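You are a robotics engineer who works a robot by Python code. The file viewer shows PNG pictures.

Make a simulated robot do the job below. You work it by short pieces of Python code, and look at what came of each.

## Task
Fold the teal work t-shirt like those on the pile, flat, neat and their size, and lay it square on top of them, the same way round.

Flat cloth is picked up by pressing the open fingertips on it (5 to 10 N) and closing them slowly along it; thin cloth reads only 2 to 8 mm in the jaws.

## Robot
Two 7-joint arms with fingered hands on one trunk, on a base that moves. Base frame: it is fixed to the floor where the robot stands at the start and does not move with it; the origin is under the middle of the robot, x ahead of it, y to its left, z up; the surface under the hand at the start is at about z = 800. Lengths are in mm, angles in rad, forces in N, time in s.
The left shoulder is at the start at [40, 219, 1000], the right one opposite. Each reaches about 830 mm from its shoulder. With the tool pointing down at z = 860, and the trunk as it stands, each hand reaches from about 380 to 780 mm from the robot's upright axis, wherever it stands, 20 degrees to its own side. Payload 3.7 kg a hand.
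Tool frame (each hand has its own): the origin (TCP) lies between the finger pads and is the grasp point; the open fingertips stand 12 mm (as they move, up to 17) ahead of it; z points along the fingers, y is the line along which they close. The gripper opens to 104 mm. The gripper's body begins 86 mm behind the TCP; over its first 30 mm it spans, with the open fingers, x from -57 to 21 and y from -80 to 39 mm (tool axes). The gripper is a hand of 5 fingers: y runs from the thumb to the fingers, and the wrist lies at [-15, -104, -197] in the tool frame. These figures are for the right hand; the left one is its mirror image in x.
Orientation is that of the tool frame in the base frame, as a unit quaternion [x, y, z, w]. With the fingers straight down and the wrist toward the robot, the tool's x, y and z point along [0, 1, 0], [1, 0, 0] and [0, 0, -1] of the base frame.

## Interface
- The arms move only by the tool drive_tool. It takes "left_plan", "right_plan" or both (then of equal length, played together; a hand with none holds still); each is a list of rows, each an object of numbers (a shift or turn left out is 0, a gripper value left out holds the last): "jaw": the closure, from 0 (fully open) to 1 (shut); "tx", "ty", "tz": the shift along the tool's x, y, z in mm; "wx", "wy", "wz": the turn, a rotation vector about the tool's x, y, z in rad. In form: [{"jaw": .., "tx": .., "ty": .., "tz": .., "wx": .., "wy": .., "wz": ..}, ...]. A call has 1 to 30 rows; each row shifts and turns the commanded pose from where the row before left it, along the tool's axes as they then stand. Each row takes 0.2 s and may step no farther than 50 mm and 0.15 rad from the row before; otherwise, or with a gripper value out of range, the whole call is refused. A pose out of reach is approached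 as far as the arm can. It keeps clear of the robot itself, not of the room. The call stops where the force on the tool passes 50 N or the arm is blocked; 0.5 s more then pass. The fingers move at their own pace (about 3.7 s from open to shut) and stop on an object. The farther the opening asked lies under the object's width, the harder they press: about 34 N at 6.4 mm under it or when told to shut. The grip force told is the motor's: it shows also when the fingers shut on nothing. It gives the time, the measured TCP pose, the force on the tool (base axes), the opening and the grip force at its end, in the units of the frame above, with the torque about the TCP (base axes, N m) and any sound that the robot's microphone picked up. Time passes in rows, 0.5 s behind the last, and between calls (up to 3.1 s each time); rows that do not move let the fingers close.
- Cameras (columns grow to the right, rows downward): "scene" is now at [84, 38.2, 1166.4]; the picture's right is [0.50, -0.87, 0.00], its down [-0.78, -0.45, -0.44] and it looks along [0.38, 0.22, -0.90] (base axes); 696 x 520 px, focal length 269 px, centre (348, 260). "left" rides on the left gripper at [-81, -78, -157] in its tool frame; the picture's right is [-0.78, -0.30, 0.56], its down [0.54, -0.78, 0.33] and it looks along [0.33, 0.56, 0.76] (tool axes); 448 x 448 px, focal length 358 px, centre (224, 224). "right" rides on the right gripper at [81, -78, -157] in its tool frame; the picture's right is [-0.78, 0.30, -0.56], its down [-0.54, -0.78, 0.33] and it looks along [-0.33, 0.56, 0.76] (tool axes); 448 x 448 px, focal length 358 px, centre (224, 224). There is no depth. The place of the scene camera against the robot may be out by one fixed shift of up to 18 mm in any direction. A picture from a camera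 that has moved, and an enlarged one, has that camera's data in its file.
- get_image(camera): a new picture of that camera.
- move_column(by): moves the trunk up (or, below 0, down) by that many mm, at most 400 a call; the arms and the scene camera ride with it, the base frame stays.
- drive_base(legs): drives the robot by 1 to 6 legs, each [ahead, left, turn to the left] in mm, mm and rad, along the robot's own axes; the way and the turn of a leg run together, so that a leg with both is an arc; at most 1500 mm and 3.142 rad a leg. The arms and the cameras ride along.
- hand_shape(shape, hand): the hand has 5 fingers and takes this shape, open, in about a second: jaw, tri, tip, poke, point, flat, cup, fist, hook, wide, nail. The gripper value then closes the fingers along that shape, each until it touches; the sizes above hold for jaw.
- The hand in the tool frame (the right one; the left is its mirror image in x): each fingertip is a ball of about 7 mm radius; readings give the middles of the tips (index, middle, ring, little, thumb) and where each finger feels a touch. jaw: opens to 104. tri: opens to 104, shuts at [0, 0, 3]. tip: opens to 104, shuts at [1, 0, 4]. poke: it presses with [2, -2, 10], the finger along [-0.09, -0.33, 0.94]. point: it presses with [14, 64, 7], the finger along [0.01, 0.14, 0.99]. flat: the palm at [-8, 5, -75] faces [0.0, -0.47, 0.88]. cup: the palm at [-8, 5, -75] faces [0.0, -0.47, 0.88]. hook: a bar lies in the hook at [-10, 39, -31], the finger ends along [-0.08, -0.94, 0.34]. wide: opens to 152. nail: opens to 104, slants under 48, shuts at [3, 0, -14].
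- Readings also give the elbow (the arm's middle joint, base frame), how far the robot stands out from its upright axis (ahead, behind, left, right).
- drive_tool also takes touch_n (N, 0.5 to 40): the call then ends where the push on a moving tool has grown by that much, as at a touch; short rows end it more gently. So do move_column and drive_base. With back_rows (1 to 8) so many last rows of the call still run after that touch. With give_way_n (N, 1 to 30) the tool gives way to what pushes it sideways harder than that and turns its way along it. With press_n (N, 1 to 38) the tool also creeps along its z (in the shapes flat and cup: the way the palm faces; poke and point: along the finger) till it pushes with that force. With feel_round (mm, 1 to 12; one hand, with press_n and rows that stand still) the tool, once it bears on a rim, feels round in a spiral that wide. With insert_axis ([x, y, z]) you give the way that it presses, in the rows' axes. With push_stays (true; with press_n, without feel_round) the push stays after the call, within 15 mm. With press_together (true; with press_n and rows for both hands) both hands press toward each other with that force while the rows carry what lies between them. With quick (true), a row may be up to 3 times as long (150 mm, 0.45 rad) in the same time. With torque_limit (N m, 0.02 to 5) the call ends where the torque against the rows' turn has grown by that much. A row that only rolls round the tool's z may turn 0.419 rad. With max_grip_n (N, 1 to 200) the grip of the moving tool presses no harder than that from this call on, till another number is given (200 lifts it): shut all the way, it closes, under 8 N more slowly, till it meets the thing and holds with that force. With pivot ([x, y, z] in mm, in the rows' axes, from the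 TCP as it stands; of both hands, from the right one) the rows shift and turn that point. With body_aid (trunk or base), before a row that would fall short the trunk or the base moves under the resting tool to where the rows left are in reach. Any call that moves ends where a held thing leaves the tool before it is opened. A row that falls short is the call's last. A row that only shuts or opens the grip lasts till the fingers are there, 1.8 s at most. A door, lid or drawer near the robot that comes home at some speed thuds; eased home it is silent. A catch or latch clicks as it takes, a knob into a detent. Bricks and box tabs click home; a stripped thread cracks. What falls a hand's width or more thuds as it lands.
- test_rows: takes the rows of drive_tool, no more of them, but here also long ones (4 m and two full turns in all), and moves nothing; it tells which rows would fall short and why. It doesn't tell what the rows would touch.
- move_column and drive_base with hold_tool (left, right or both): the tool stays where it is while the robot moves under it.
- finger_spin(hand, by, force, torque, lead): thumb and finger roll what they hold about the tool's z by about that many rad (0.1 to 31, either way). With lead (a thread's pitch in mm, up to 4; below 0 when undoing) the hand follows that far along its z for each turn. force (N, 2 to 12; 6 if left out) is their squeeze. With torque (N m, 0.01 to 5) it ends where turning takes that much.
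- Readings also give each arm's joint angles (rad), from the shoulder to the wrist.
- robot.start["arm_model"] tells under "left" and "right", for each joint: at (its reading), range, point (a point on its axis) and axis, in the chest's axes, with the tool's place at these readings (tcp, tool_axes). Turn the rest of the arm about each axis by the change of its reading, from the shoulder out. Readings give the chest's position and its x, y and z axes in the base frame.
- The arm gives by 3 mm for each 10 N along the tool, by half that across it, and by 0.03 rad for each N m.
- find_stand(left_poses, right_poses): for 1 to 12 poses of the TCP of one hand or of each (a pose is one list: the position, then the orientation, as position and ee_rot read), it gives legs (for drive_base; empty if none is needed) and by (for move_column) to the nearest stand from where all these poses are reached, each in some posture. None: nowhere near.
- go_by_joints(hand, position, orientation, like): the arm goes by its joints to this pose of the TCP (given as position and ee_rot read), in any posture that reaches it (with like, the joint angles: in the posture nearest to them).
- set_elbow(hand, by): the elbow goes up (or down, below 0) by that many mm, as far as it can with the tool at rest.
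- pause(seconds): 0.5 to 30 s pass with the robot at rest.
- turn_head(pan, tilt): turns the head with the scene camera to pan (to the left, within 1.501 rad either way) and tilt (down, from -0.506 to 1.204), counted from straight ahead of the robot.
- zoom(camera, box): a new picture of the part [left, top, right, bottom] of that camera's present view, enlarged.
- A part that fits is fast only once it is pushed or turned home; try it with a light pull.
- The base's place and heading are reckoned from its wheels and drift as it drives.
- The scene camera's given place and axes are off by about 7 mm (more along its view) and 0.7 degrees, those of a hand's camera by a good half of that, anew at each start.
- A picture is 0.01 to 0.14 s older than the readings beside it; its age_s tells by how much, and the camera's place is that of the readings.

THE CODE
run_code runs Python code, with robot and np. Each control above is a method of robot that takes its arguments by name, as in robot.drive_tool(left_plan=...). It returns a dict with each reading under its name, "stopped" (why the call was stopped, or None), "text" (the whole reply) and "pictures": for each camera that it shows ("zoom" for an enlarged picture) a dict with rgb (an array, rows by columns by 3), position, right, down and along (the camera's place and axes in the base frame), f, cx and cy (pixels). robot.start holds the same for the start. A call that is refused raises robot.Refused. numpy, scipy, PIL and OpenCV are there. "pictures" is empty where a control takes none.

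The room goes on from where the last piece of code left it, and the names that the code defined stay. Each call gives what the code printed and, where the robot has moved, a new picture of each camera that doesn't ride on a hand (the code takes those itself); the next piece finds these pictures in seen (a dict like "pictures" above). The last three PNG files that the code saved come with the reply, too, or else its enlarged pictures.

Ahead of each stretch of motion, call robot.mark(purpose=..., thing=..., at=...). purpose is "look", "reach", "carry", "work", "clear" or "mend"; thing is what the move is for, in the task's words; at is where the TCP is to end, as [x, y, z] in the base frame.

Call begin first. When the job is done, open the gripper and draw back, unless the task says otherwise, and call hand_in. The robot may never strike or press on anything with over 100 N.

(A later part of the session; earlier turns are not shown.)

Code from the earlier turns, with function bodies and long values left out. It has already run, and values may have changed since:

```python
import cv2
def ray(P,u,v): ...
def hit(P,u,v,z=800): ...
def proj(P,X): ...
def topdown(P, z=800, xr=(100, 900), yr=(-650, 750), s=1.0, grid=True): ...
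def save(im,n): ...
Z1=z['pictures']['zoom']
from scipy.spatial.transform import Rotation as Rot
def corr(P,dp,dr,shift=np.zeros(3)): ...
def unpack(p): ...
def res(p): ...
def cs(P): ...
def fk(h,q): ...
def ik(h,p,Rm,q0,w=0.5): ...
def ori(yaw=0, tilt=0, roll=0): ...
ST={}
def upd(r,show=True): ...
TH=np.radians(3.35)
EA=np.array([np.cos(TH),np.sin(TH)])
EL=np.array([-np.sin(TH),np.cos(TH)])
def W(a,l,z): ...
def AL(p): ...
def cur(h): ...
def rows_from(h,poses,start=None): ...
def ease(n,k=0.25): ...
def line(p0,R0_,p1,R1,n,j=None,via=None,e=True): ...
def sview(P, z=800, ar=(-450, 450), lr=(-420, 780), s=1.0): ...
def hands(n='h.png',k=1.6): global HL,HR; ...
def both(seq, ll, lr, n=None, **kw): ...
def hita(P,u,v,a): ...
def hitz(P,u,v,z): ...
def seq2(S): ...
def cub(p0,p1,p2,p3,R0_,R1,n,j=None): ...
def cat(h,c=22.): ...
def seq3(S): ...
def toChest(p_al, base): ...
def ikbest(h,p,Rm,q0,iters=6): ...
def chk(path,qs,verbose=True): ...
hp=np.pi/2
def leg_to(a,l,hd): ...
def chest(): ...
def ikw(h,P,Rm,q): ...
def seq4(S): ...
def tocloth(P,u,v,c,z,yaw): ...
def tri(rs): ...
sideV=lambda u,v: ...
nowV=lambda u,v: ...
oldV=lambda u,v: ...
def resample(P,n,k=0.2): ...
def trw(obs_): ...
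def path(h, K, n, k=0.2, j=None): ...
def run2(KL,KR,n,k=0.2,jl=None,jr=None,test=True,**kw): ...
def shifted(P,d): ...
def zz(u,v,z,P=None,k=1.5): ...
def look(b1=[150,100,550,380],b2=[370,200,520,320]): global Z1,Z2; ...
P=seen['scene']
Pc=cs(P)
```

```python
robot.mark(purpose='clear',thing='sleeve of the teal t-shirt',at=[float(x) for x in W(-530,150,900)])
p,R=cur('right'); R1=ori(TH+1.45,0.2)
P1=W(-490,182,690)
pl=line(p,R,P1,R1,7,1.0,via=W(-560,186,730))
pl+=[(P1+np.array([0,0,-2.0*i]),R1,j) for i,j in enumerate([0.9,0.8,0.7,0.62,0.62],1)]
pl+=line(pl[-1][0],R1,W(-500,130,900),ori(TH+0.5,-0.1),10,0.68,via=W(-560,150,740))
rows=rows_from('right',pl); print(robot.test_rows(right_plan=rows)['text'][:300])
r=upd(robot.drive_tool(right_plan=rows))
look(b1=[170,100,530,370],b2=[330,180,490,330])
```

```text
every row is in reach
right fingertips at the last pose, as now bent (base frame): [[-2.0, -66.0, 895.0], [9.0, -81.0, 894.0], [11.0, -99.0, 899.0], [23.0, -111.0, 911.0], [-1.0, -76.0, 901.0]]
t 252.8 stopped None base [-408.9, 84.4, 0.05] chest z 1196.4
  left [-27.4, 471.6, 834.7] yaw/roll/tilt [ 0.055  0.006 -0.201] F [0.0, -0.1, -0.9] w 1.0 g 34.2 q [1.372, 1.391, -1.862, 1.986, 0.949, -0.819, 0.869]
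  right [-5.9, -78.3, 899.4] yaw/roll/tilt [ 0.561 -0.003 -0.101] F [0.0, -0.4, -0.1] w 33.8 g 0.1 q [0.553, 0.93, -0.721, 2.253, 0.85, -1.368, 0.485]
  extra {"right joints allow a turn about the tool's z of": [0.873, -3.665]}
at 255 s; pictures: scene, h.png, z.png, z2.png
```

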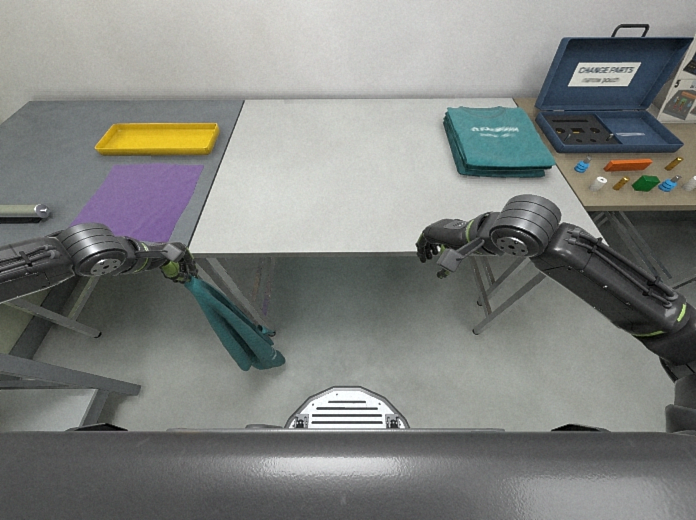

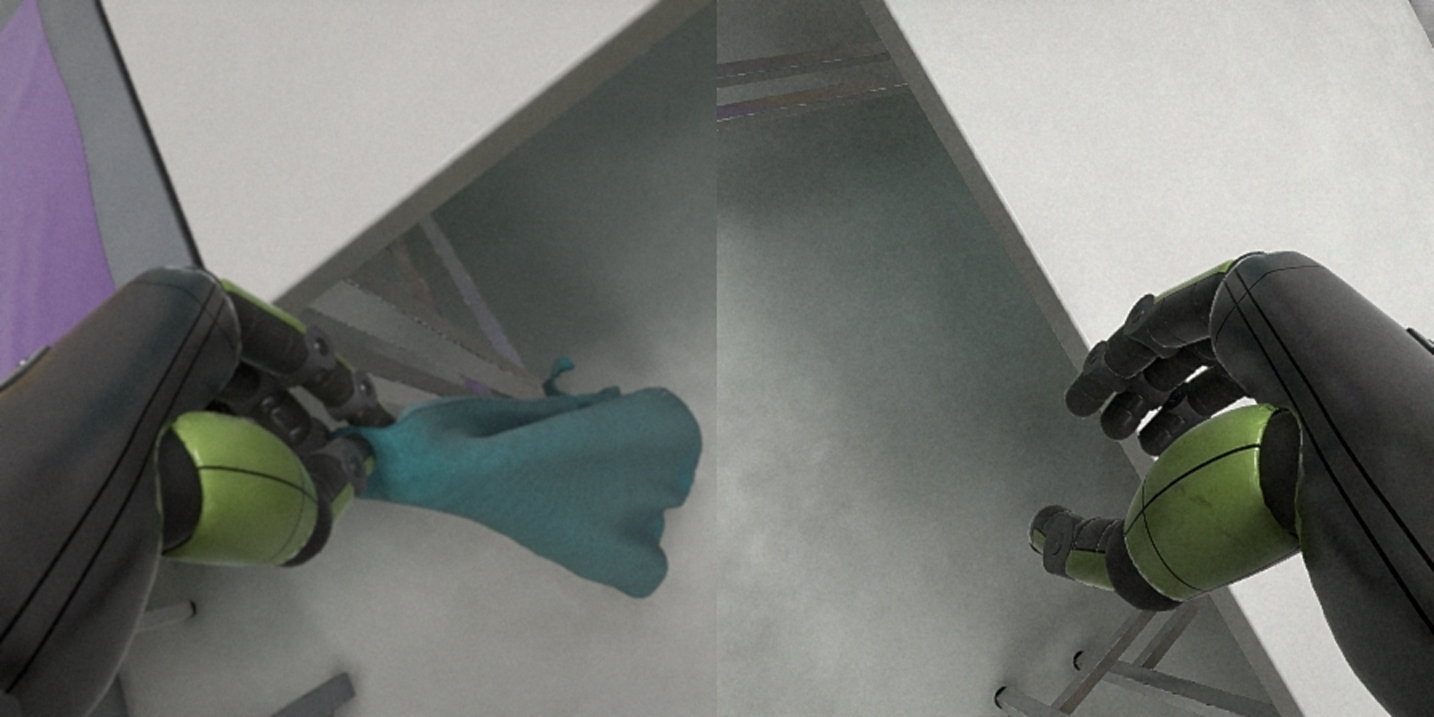

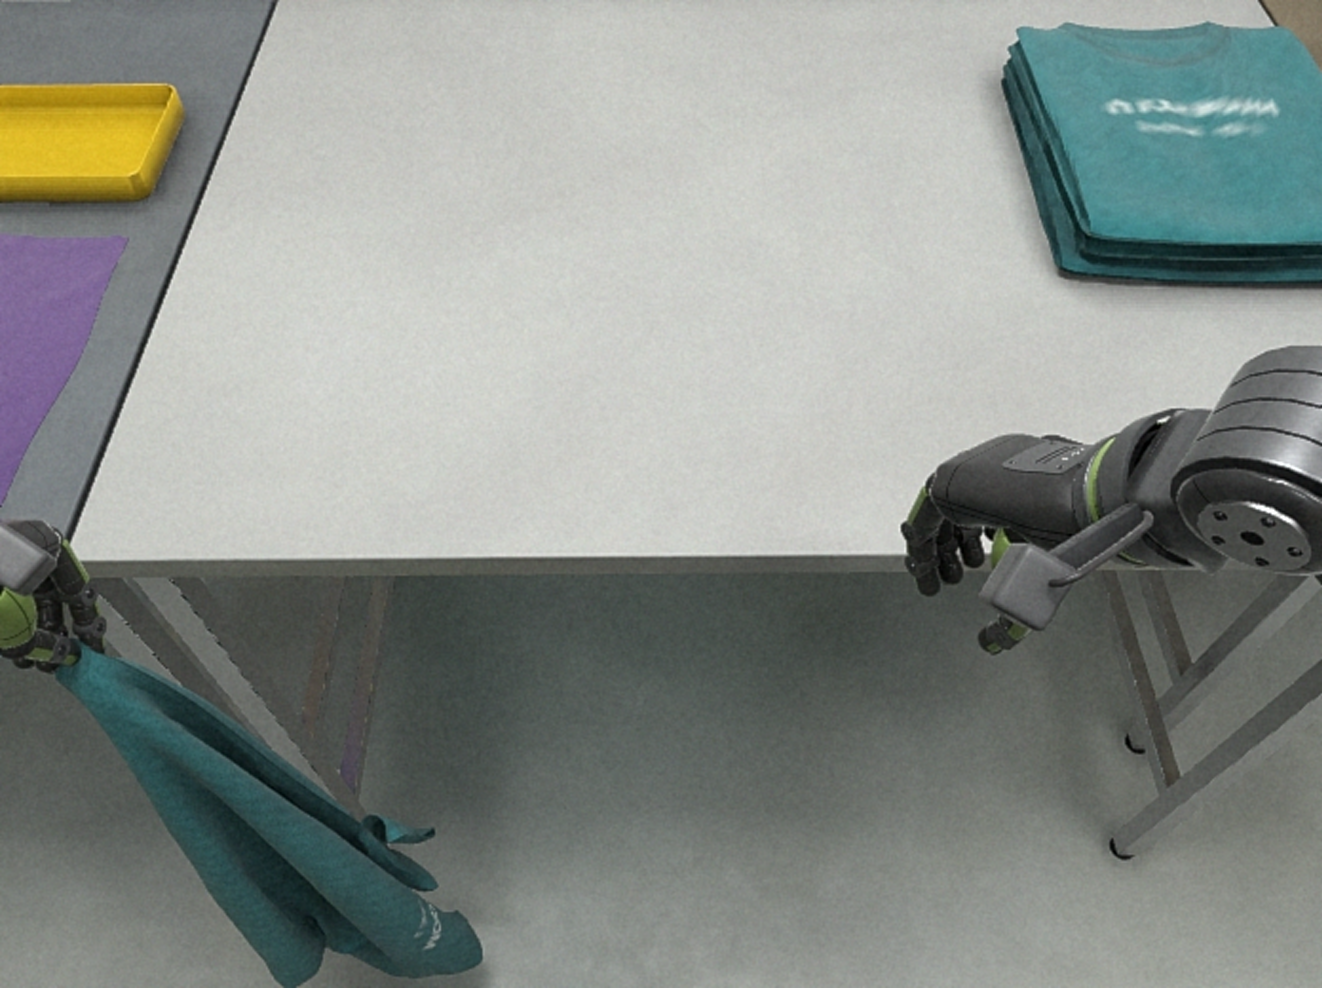

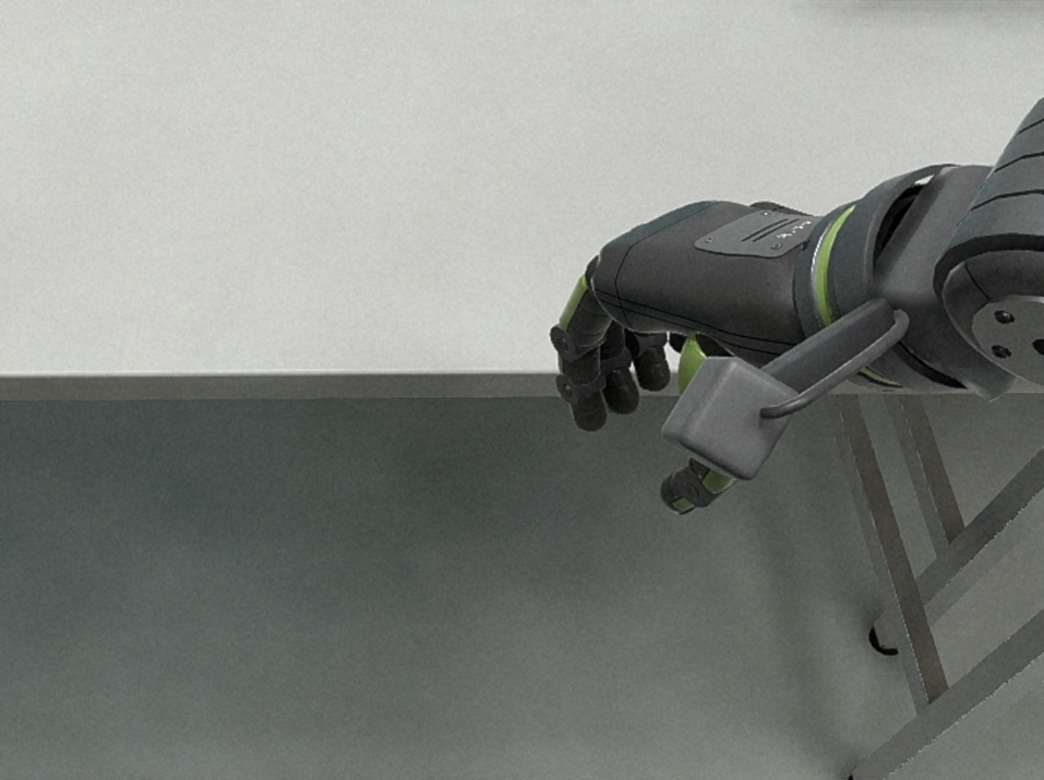

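```python
Zs=robot.zoom(camera='scene',box=[170,260,310,390])['pictures']['zoom']; save(cv2.resize(Zs['rgb'],None,fx=1.6,fy=1.6,interpolation=cv2.INTER_CUBIC),'z.png')
Zl=robot.zoom(camera='left',box=[228,190,448,410])['pictures']['zoom']; save(cv2.resize(Zl['rgb'],None,fx=2,fy=2,interpolation=cv2.INTER_CUBIC),'z2.png')
print(trw([(cs(Z1),433/1.9,833/1.9),(HL,563/1.6,362/1.6)]))
print(trw([(cs(Z1),482/1.9,950/1.9),(HL,700/1.6,430/1.6)]))
print(trw([(cs(Z1),290/1.9,986/1.9),(HL,645/1.6,595/1.6)]))
```

```text
(array([-242.,  674., -229.]), [1, 1])
(array([-485.,  544.,   -7.]), [8, 8])
(array([-605.,  675.,  372.]), [19, 19])
at 259 s; pictures: z.png, z2.png
```

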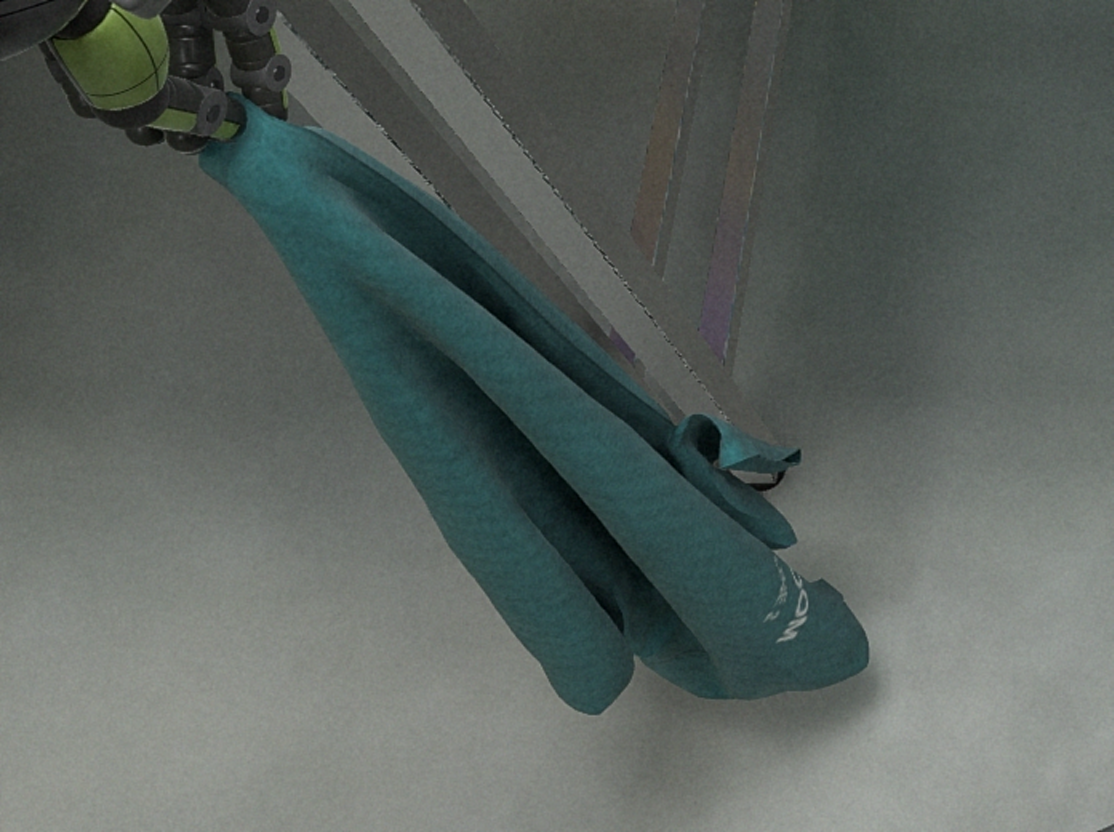

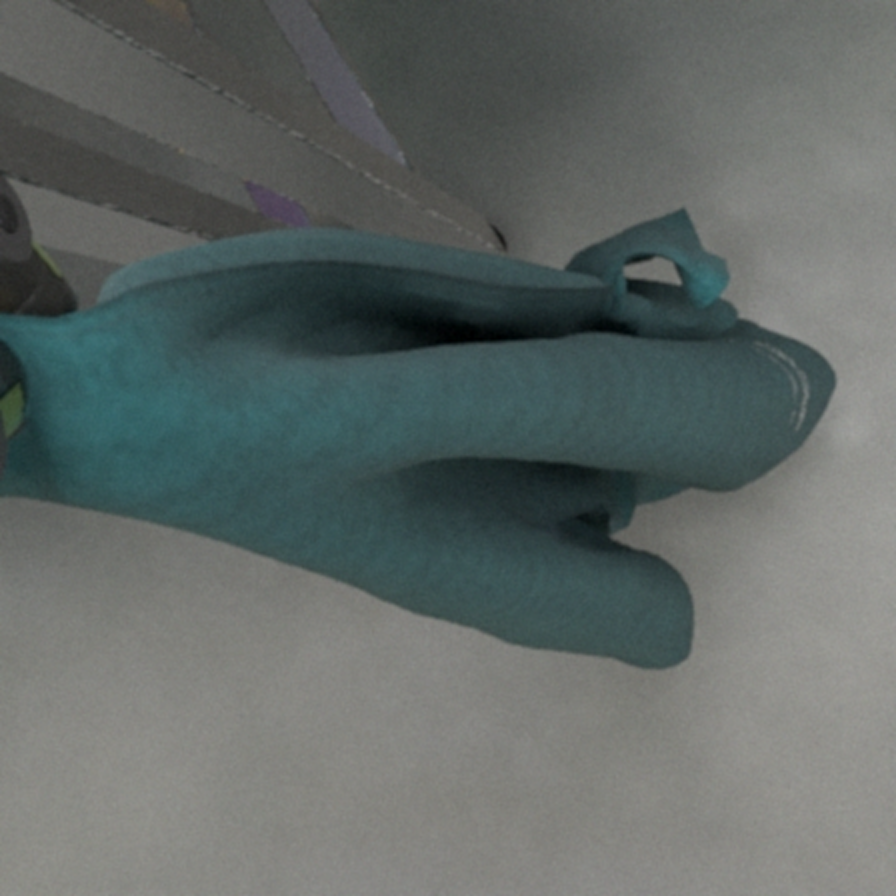

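```python
robot.mark(purpose='mend',thing='teal t-shirt that slid off the table',at=[float(x) for x in W(-490,450,1630)])
KL=[(-520,660,1050,0,0.1),(-520,580,1350,-0.2,0.55),(-490,450,1630,-0.6,0.9)]
p,R=cur('right'); a_,l_=AL(p)
KR=[(-500,110,915,0.5,0.0),(-505,70,950,0.6,0.2),(-510,40,990,0.7,0.45)]
r=run2(KL,KR,26,jl=1.0,jr=0.5)
if r is not None:
    robot.pause(seconds=1.5)
    look(b1=[130,0,470,400],b2=[230,130,400,330])
```

```text
t 266.0 stopped None base [-408.9, 84.4, 0.05] chest z 1197.3
  left [-17.3, 243.5, 1629.8] yaw/roll/tilt [-0.542 -0.     0.9  ] F [-1.7, -0.4, -0.7] w 0.3 g 33.5 q [2.419, 0.642, -0.935, 1.299, 1.545, -1.316, 0.393]
  right [-11.8, -168.0, 990.4] yaw/roll/tilt [0.757 0.004 0.448] F [-0.1, -0.7, -0.2] w 50.9 g 0.2 q [-0.026, 1.965, -0.546, 2.29, 1.19, 0.216, 0.288]
  extra {"left joints allow a turn about the tool's z of": [1.047, -1.92], "right joints allow a turn about the tool's z of": [0.0, -4.189]}
at 270 s; pictures: scene, h.png, z.png, z2.png
```

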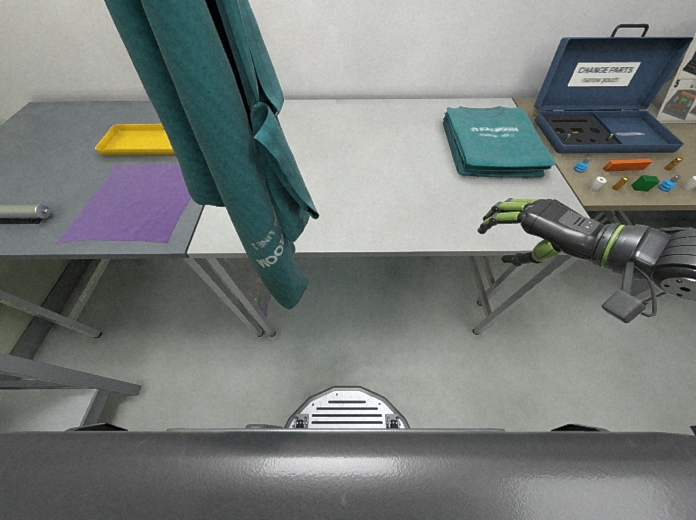

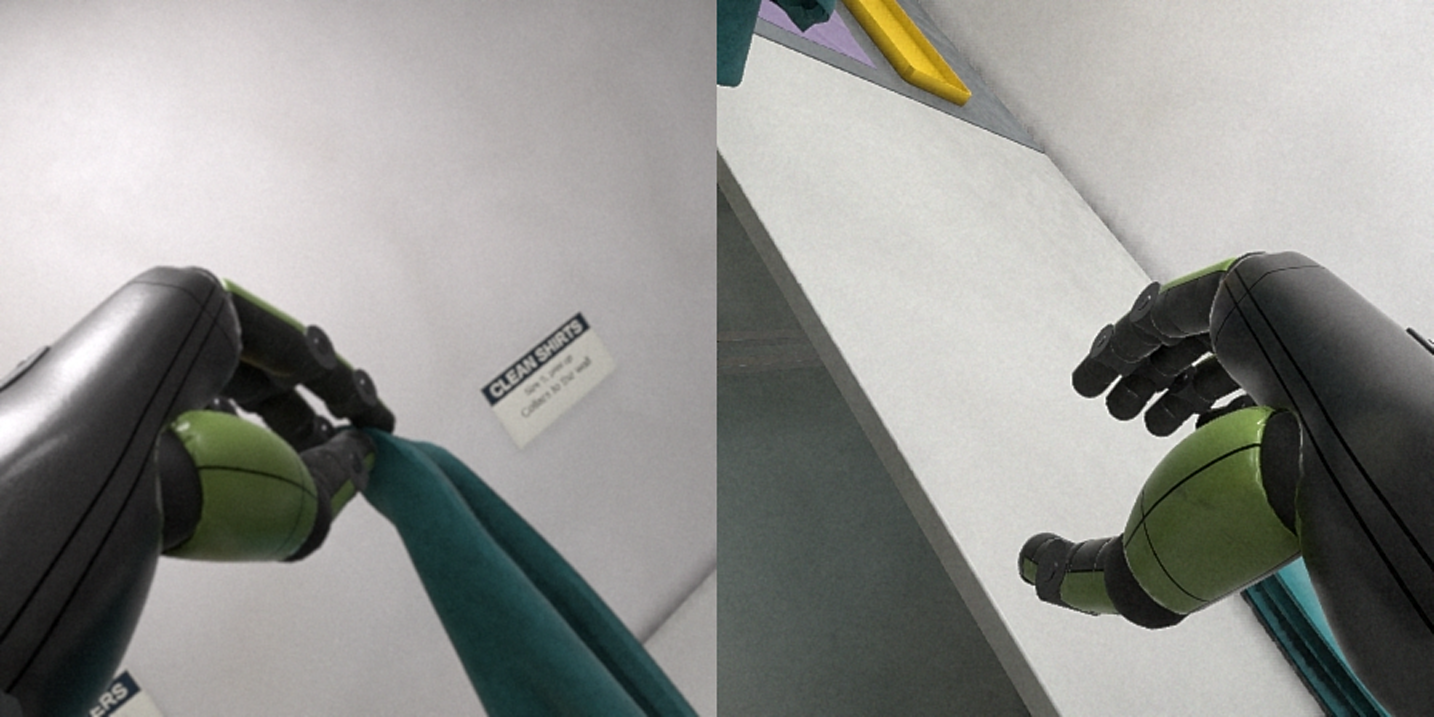

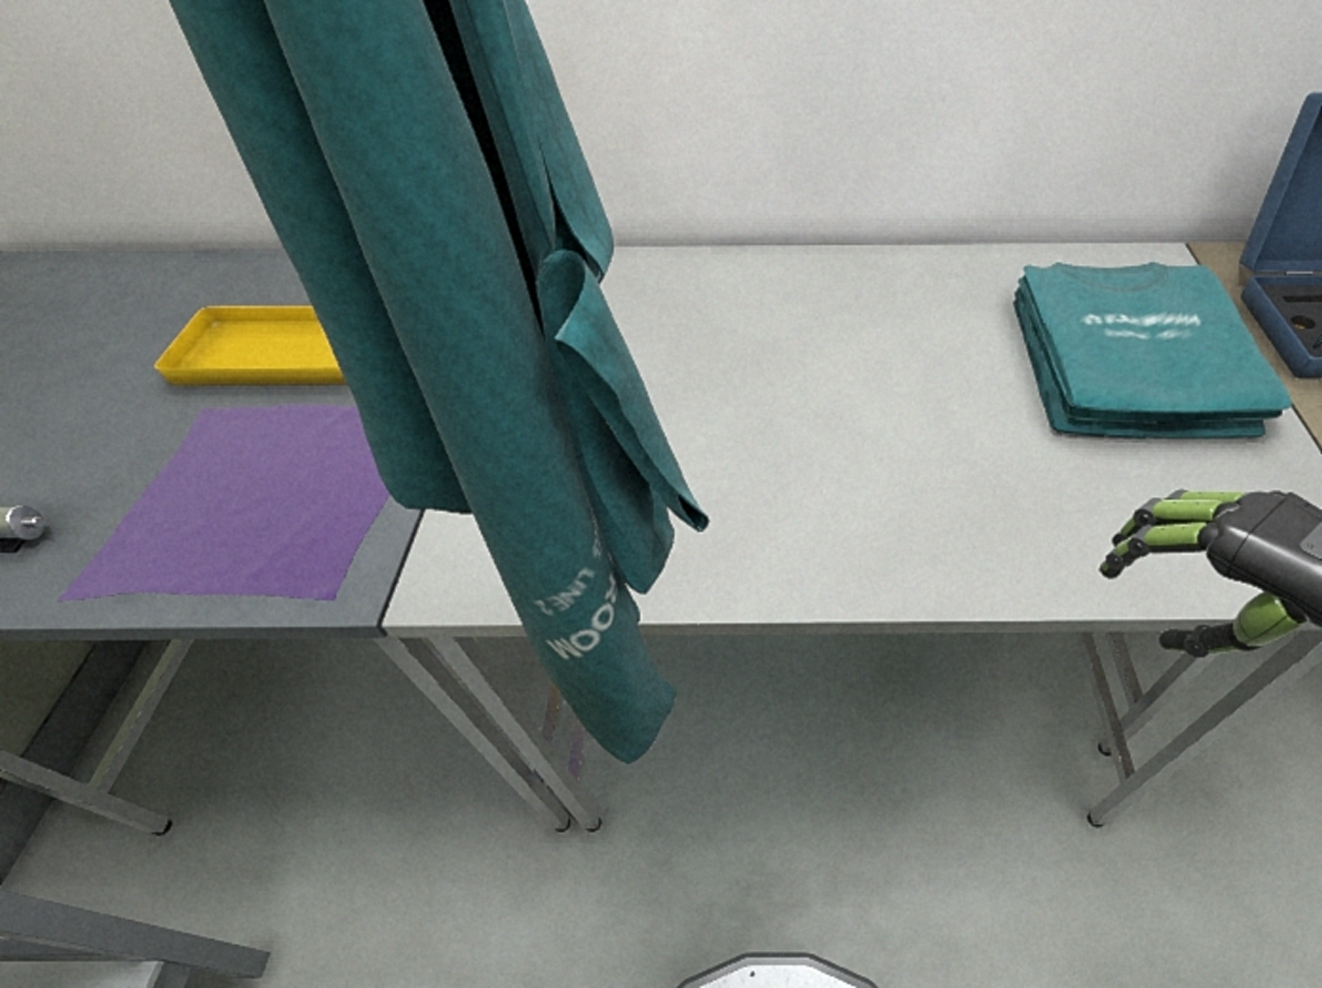

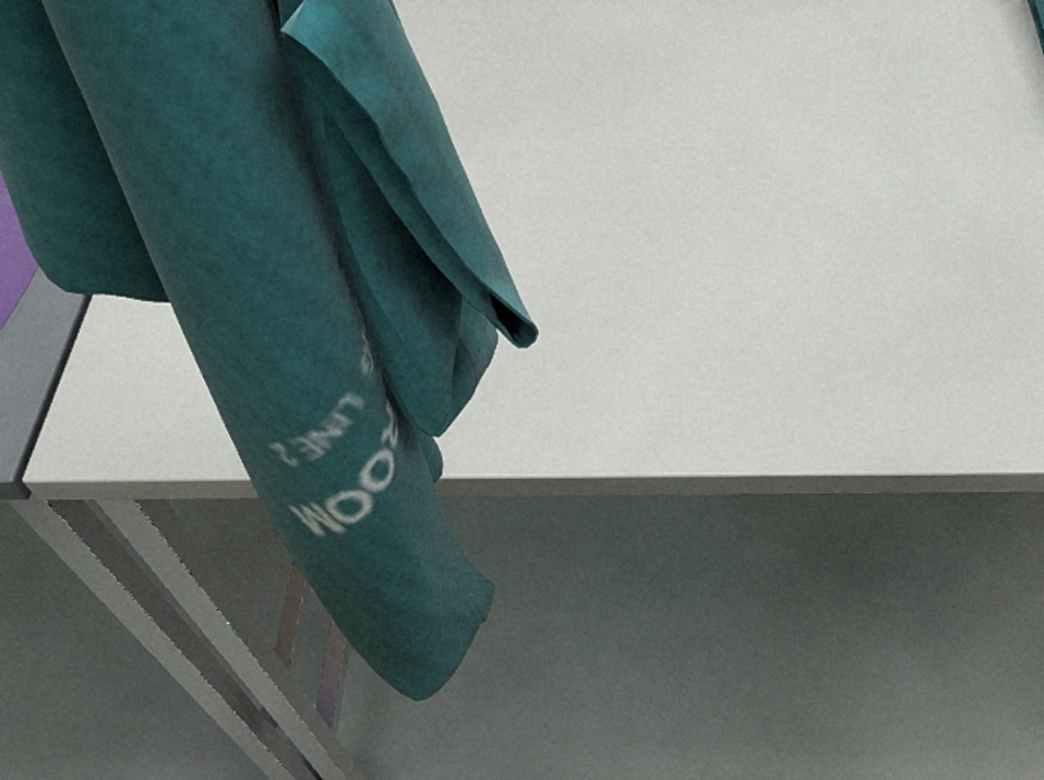

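```python
Zc=cs(Z1)
for nm,uv,z in [('TA',(705,525),1050),('sh',(640,592),965),('sh2',(672,535),985),('armpit',(550,255),1200),('low',(630,762),840)]:
    print(nm,[hitz(Zc,uv[0]/1.9,uv[1]/1.9,zz_) for zz_ in (z-40,z,z+40)])
robot.mark(purpose='reach',thing='shoulder of the hanging teal t-shirt',at=[float(x) for x in W(-520,400,970)])
p,R=cur('right')
rows=rows_from('right',line(p,R,W(-540,220,975),ori(TH+1.3,1.05),9,0.45))
print(robot.test_rows(right_plan=rows)['text'][:200])
r=upd(robot.drive_tool(right_plan=rows))
look(b1=[130,0,470,400],b2=[240,90,360,270])
save(cv2.resize(HR['rgb'],None,fx=2.4,fy=2.4,interpolation=cv2.INTER_CUBIC),'h.png')
```

```text
TA [array([-446.,  360., 1010.]), array([-484.,  354., 1050.]), array([-521.,  348., 1090.])]
sh [array([-444.,  424.,  925.]), array([-474.,  413.,  965.]), array([-505.,  403., 1005.])]
sh2 [array([-397.,  397.,  945.]), array([-433.,  389.,  985.]), array([-470.,  380., 1025.])]
armpit [array([-355.,  447., 1160.]), array([-434.,  422., 1200.]), array([-513.,  396., 1240.])]
low [array([-547.,  445.,  800.]), array([-564.,  435.,  840.]), array([-580.,  426.,  880.])]
every row is in reach
right fingertips at the last pose, as now bent (base frame): [[-54.0, 30.0, 1002.0], [-37.0, 26.0, 1002.0], [-22.0, 20.0, 1004.0], [-10.0, 8.0, 1012.0], [-55.0, -5.0, 944.0]]
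t 273.0 stopped None base [-408.8, 84.4, 0.05] chest z 1197.4
  left [-16.9, 243.7, 1629.9] yaw/roll/tilt [-0.539  0.     0.902] F [-1.6, -0.4, -0.7] w 0.3 g 34.1 q [2.421, 0.641, -0.935, 1.297, 1.545, -1.316, 0.393]
  right [-52.5, 9.9, 974.7] yaw/roll/tilt [ 1.36  -0.001  1.049] F [0.3, -0.8, 0.1] w 56.8 g 0.0 q [0.166, 1.07, -0.672, 2.04, -0.232, 0.634, 1.131]
  extra {"right joints allow a turn about the tool's z of": [1.222, -3.491]}
at 273 s; pictures: scene, z.png, z2.png, h.png
```

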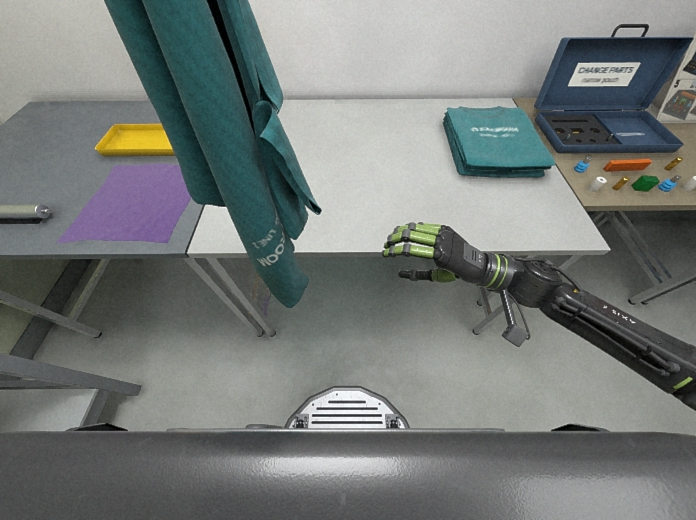

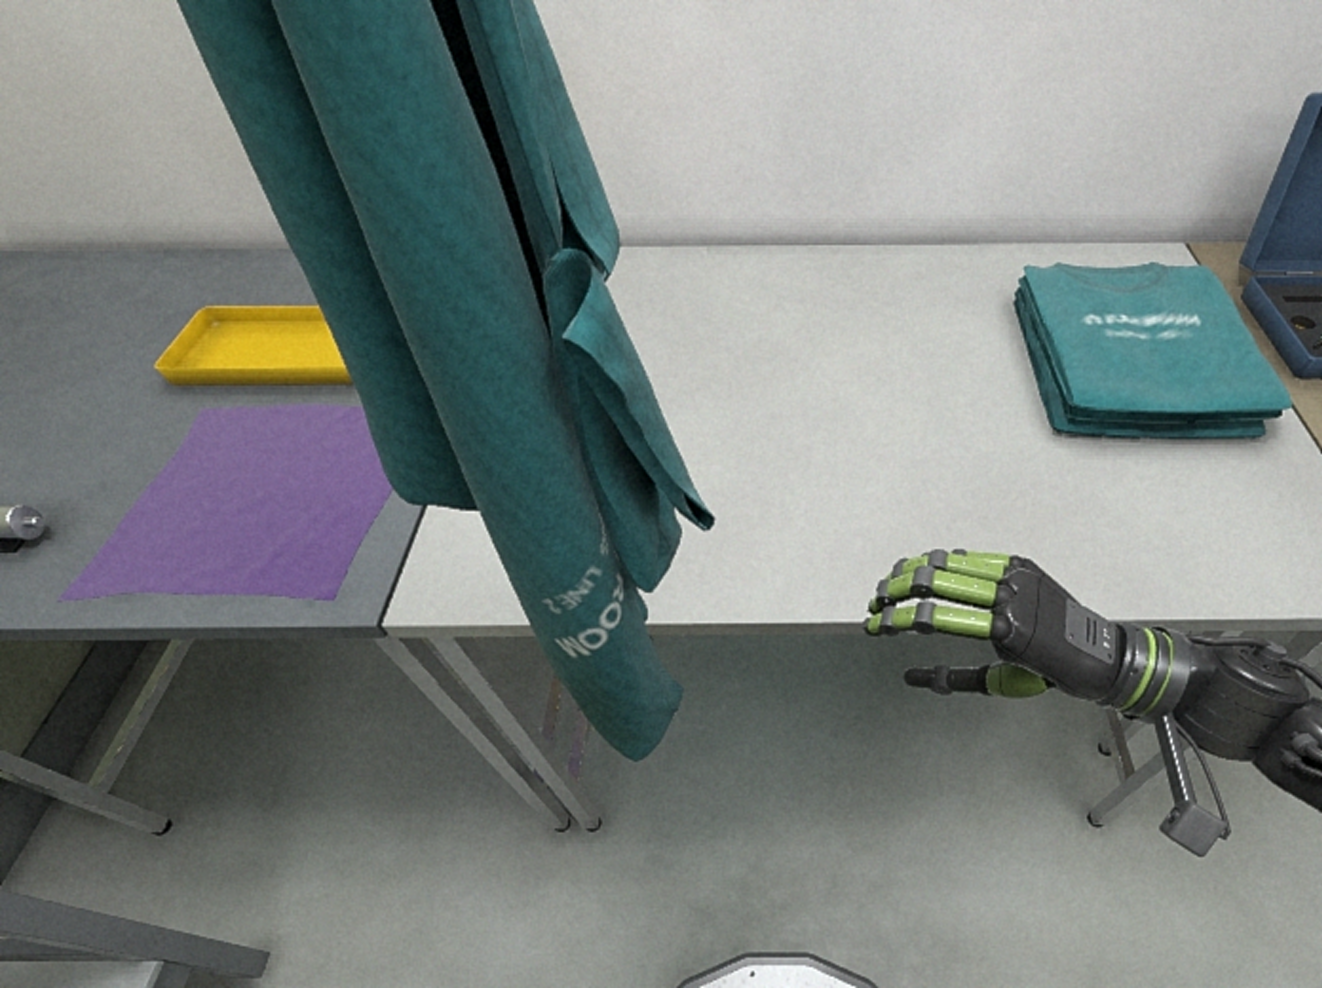

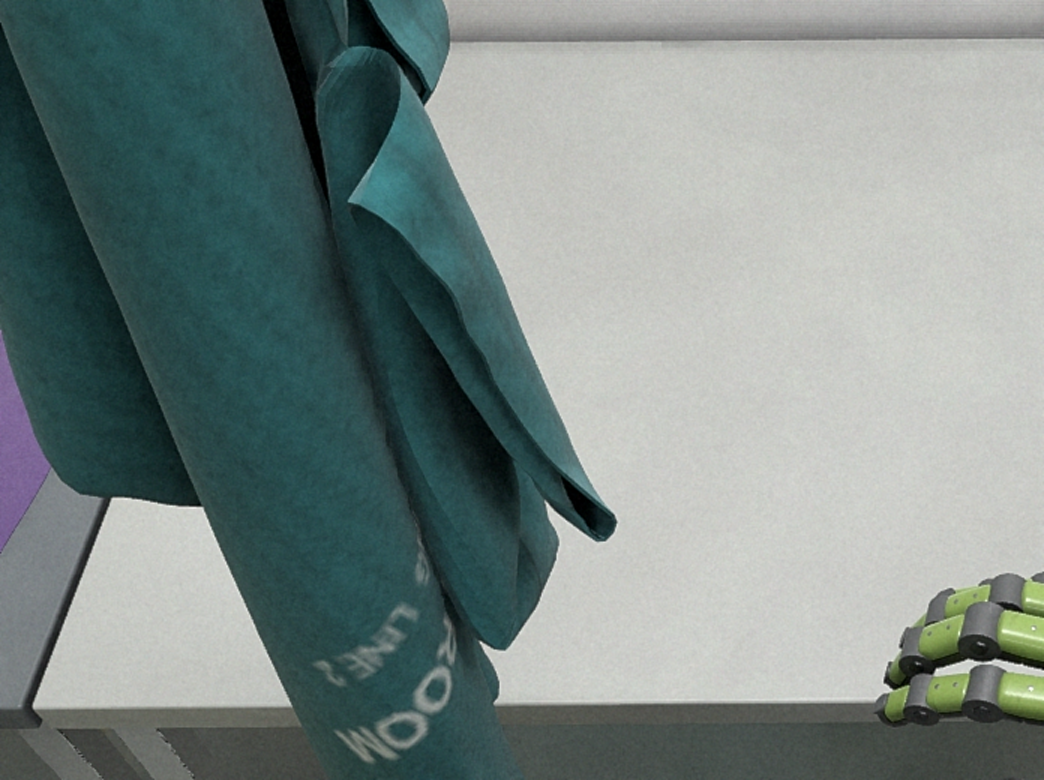

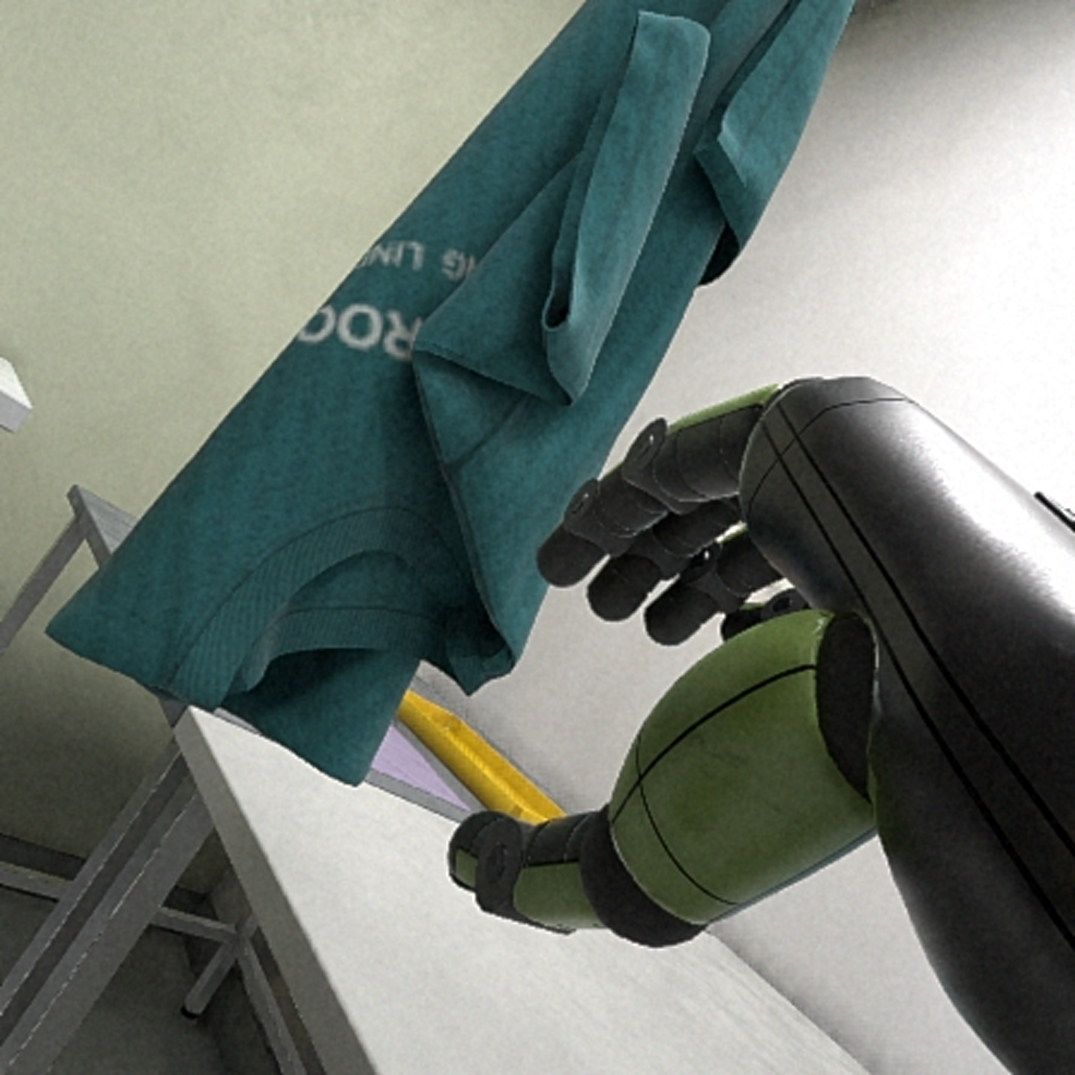

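```python
robot.pause(seconds=2.0)
HR=robot.get_image(camera='right')['pictures']['right']
Z2=robot.zoom(camera='scene',box=[240,90,400,320])['pictures']['zoom']
ZR_=robot.zoom(camera='right',box=[100,60,340,340])['pictures']['zoom']
save(cv2.resize(Z2['rgb'],None,fx=2,fy=2,interpolation=cv2.INTER_CUBIC),'z2.png')
save(cv2.resize(ZR_['rgb'],None,fx=2.4,fy=2.4,interpolation=cv2.INTER_CUBIC),'h.png')
print(AL(HR['position']),HR['position'][2])
```

```text
[-665.935   73.64 ] 986.0
at 275 s; pictures: scene, z2.png, h.png
```

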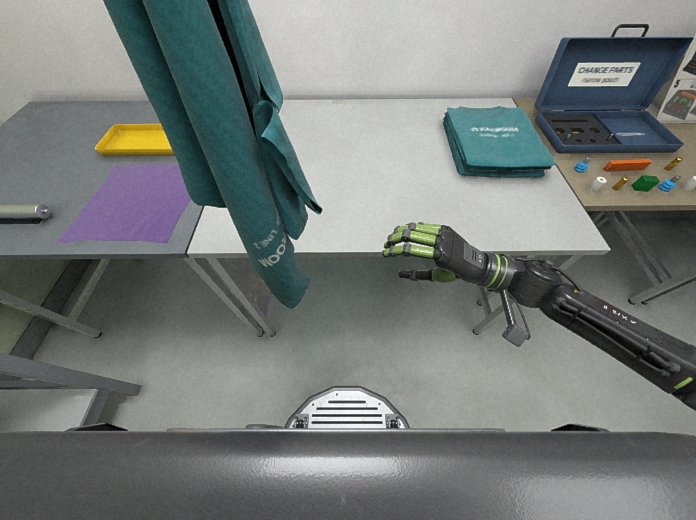

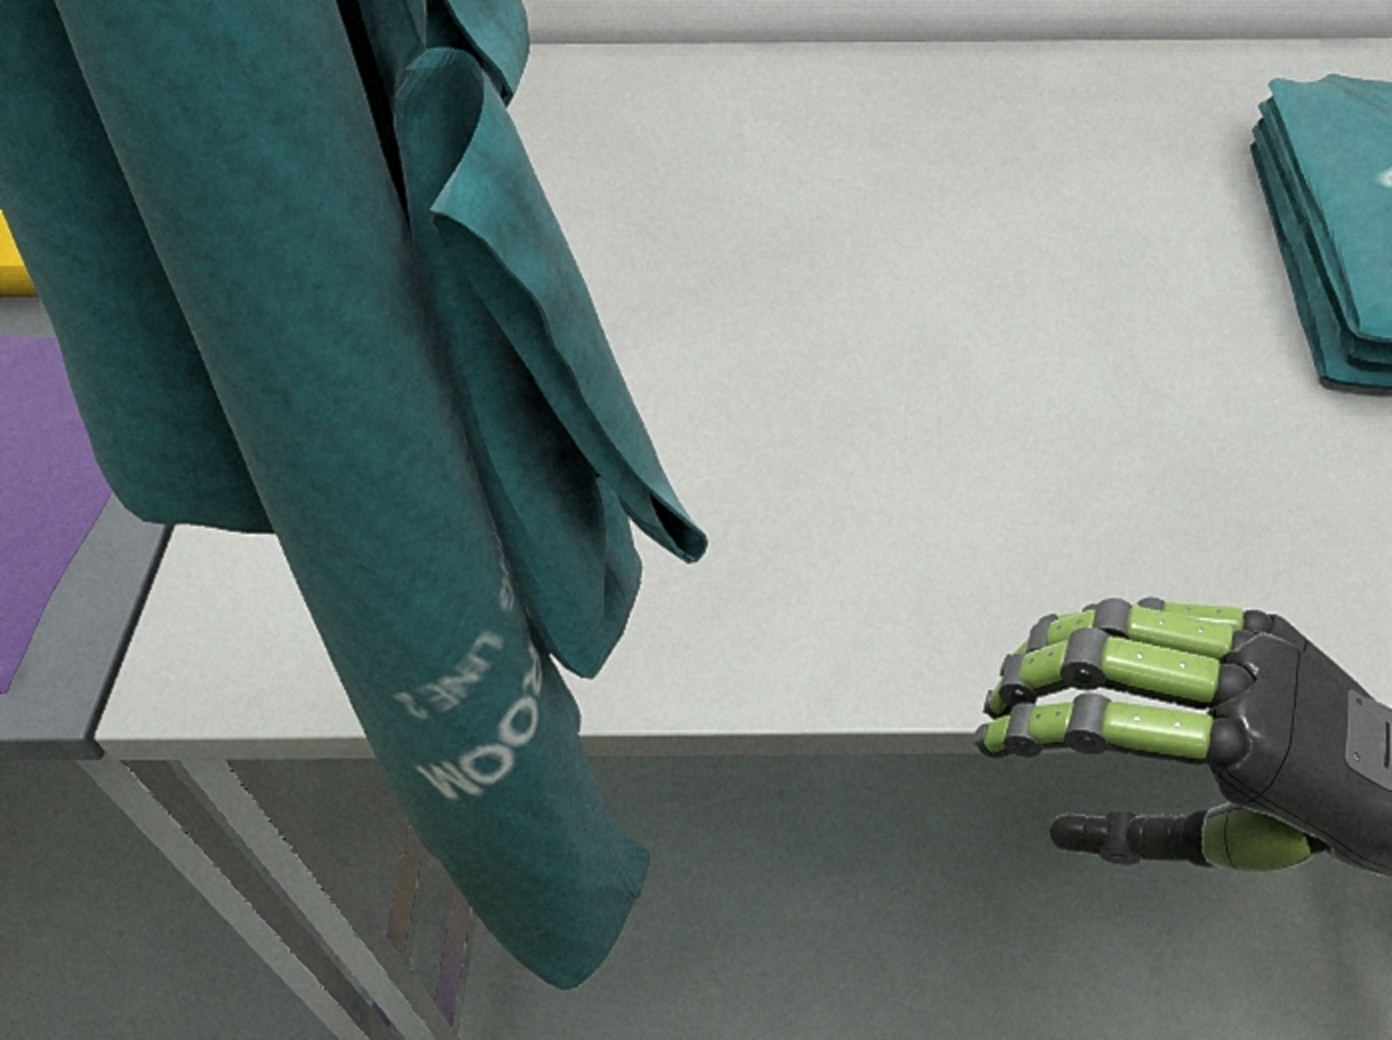

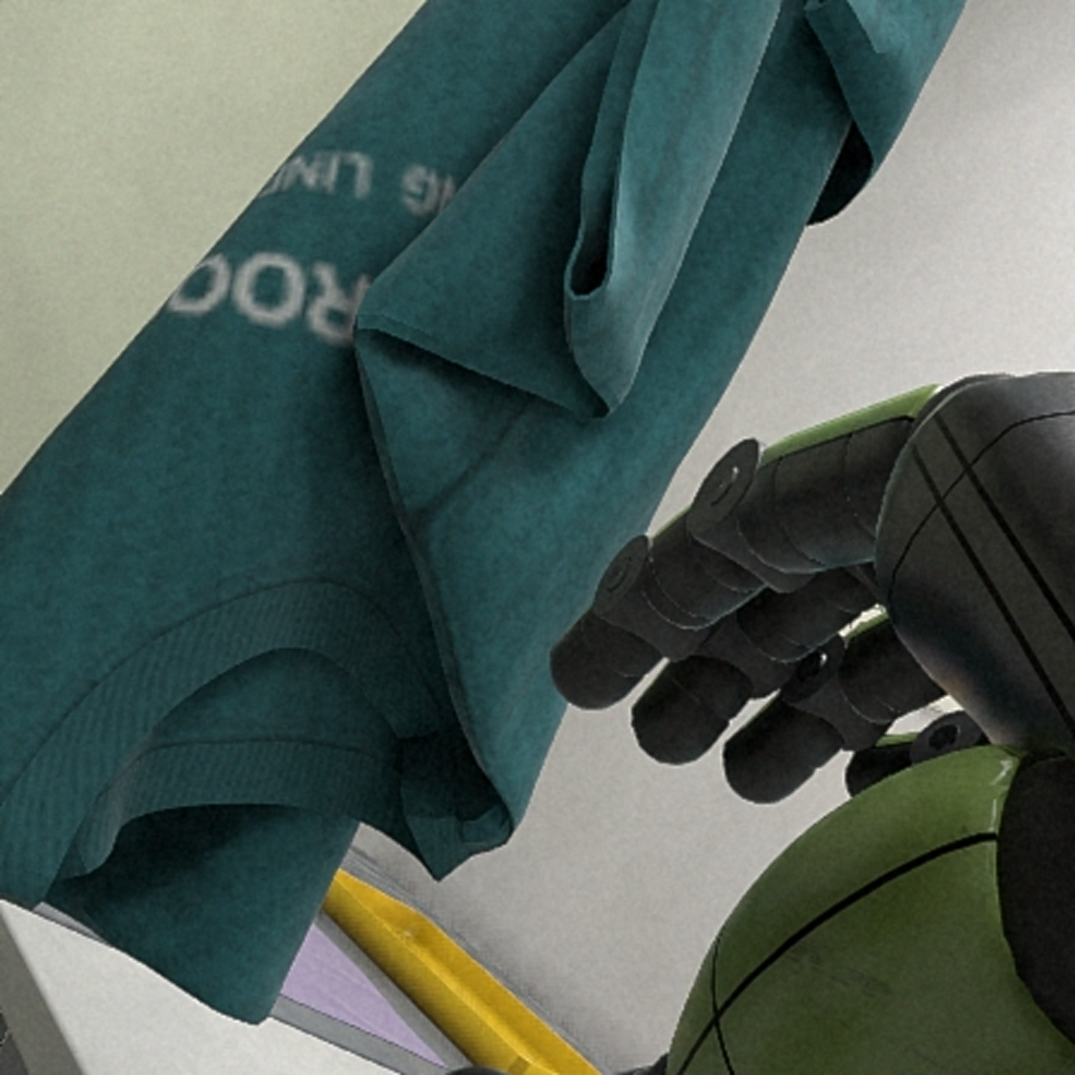

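```python
Zc=cs(Z2)
T={}
for nm,s_,r_ in [('TA',(692,560),(580,296)),('fold1',(590,677),(357,330)),('fold2',(640,570),(607,413)),('O',(492,770),(200,280)),('neckB',(648,855),(50,895)),('shfold',(578,715),(512,830))]:
    T[nm]=trw([(Zc,s_[0]/2,s_[1]/2),(ZR_,r_[0]/2.4,r_[1]/2.4)]); print(nm,T[nm])
d=ray(ZR_,415/2.4,530/2.4); d/=np.linalg.norm(d)
for t in (340,360,380,400,420):
    X=ZR_['position']+t*d; print(t,AL(X).round(),X[2].round(),np.linalg.norm(X-cur('left')[0]).round(), np.round(np.array(proj(Zc,X))*2))
```

```text
TA (array([-519.,  347., 1086.]), [1, 1])
fold1 (array([-543.,  383., 1055.]), [1, 1])
fold2 (array([-496.,  362., 1068.]), [10, 10])
O (array([-573.,  413., 1046.]), [1, 1])
neckB (array([-529.,  383.,  904.]), [1, 1])
shfold (array([-456.,  393.,  959.]), [34, 34])
340 [-507.  372.] 1023.0 613.0 [642. 653.]
360 [-498.  390.] 1025.0 608.0 [596. 630.]
380 [-489.  407.] 1027.0 605.0 [551. 607.]
400 [-479.  425.] 1029.0 601.0 [506. 585.]
420 [-470.  442.] 1031.0 599.0 [462. 564.]
at 275 s; pictures: none, as the robot has not moved
```

```python
P0=robot.start['pictures']['scene']
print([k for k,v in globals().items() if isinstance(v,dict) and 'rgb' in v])
save(sview(cs(P0),z=803,ar=(-450,450),lr=(-420,780),s=1.1),'a.png')
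```

```text
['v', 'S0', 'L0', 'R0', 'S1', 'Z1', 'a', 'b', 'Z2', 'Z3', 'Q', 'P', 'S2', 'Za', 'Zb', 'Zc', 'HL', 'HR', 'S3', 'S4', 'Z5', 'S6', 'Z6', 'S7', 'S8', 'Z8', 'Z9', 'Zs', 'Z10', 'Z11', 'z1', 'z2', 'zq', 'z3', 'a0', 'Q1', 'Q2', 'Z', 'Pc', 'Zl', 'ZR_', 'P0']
at 275 s; pictures: a.png
```

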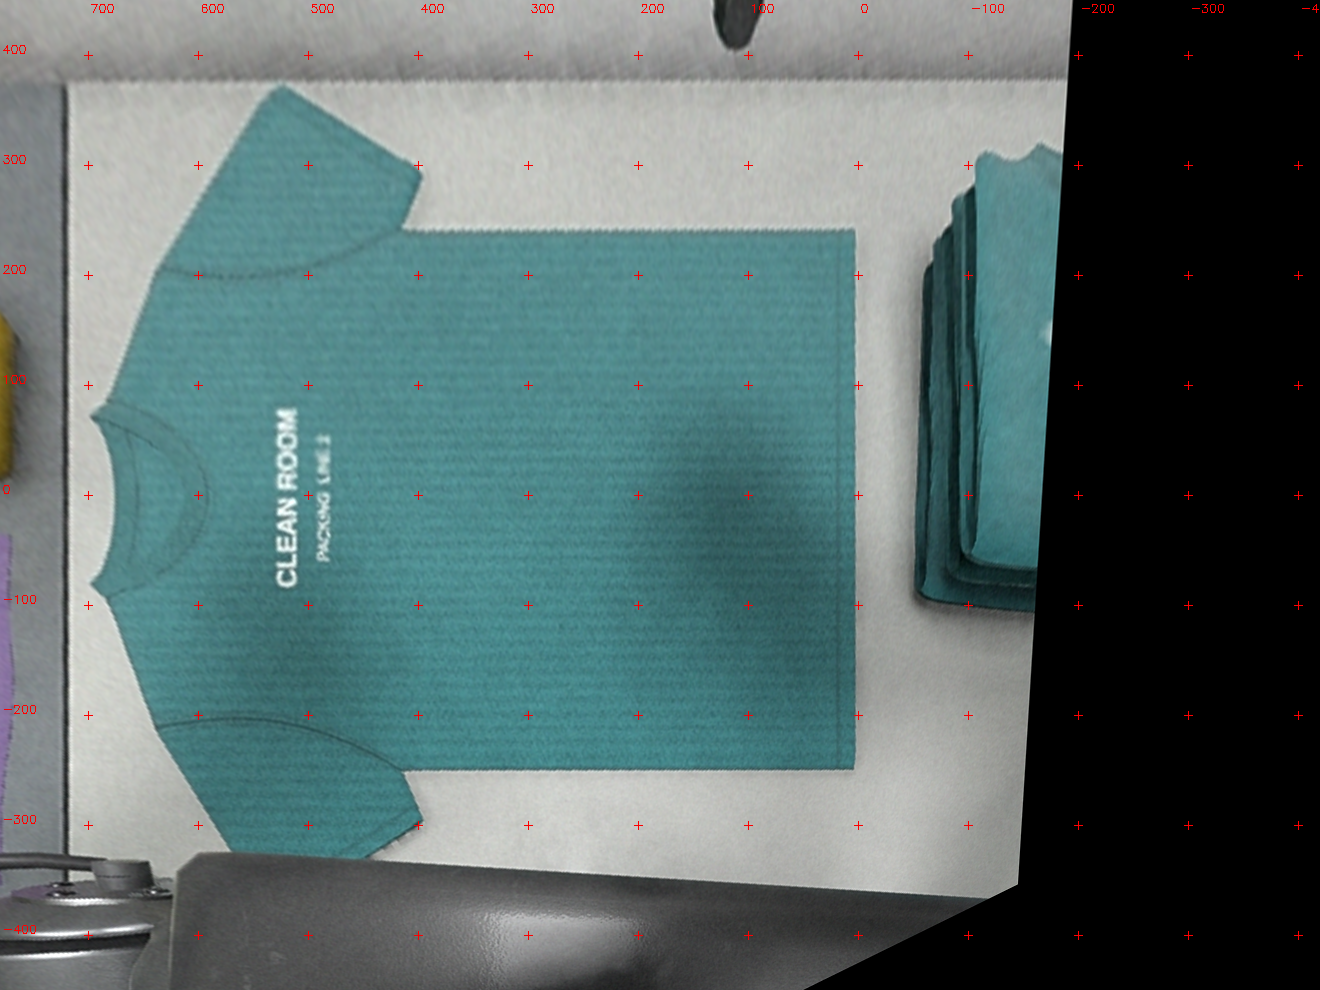

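```python
def V(a,l,z): return np.r_[a*EA+l*EL,z]
def frame(zv,yv):
    z=V(*zv); z/=np.linalg.norm(z); y=V(*yv); y-=z*(y@z); y/=np.linalg.norm(y); return np.c_[np.cross(y,z),y,z]
Rg=frame((0.55,0.70,0.45),(0.5,-0.7,0.5))
Pg=W(-473,390,1025)
p,R=cur('right')
print(np.linalg.norm(Rot.from_matrix(R.T@Rg).as_rotvec()))
pl=line(p,R,Pg-85*Rg[:,2],Rg,16,0.45)
rows=rows_from('right',pl+line(pl[-1][0],Rg,Pg,Rg,4,0.45))
t=robot.test_rows(right_plan=rows); print(t['text'][:600])
print(max(np.linalg.norm([x['wx'],x['wy'],x['wz']]) for x in rows))
ZR1=ZR_
```

```text
1.4185292297678407
every row is in reach
right fingertips at the last pose, as now bent (base frame): [[23.0, 161.0, 1050.0], [34.0, 161.0, 1037.0], [43.0, 158.0, 1024.0], [48.0, 147.0, 1009.0], [-13.0, 210.0, 1009.0]]
0.10787294522949374
at 275 s; pictures: scene
```

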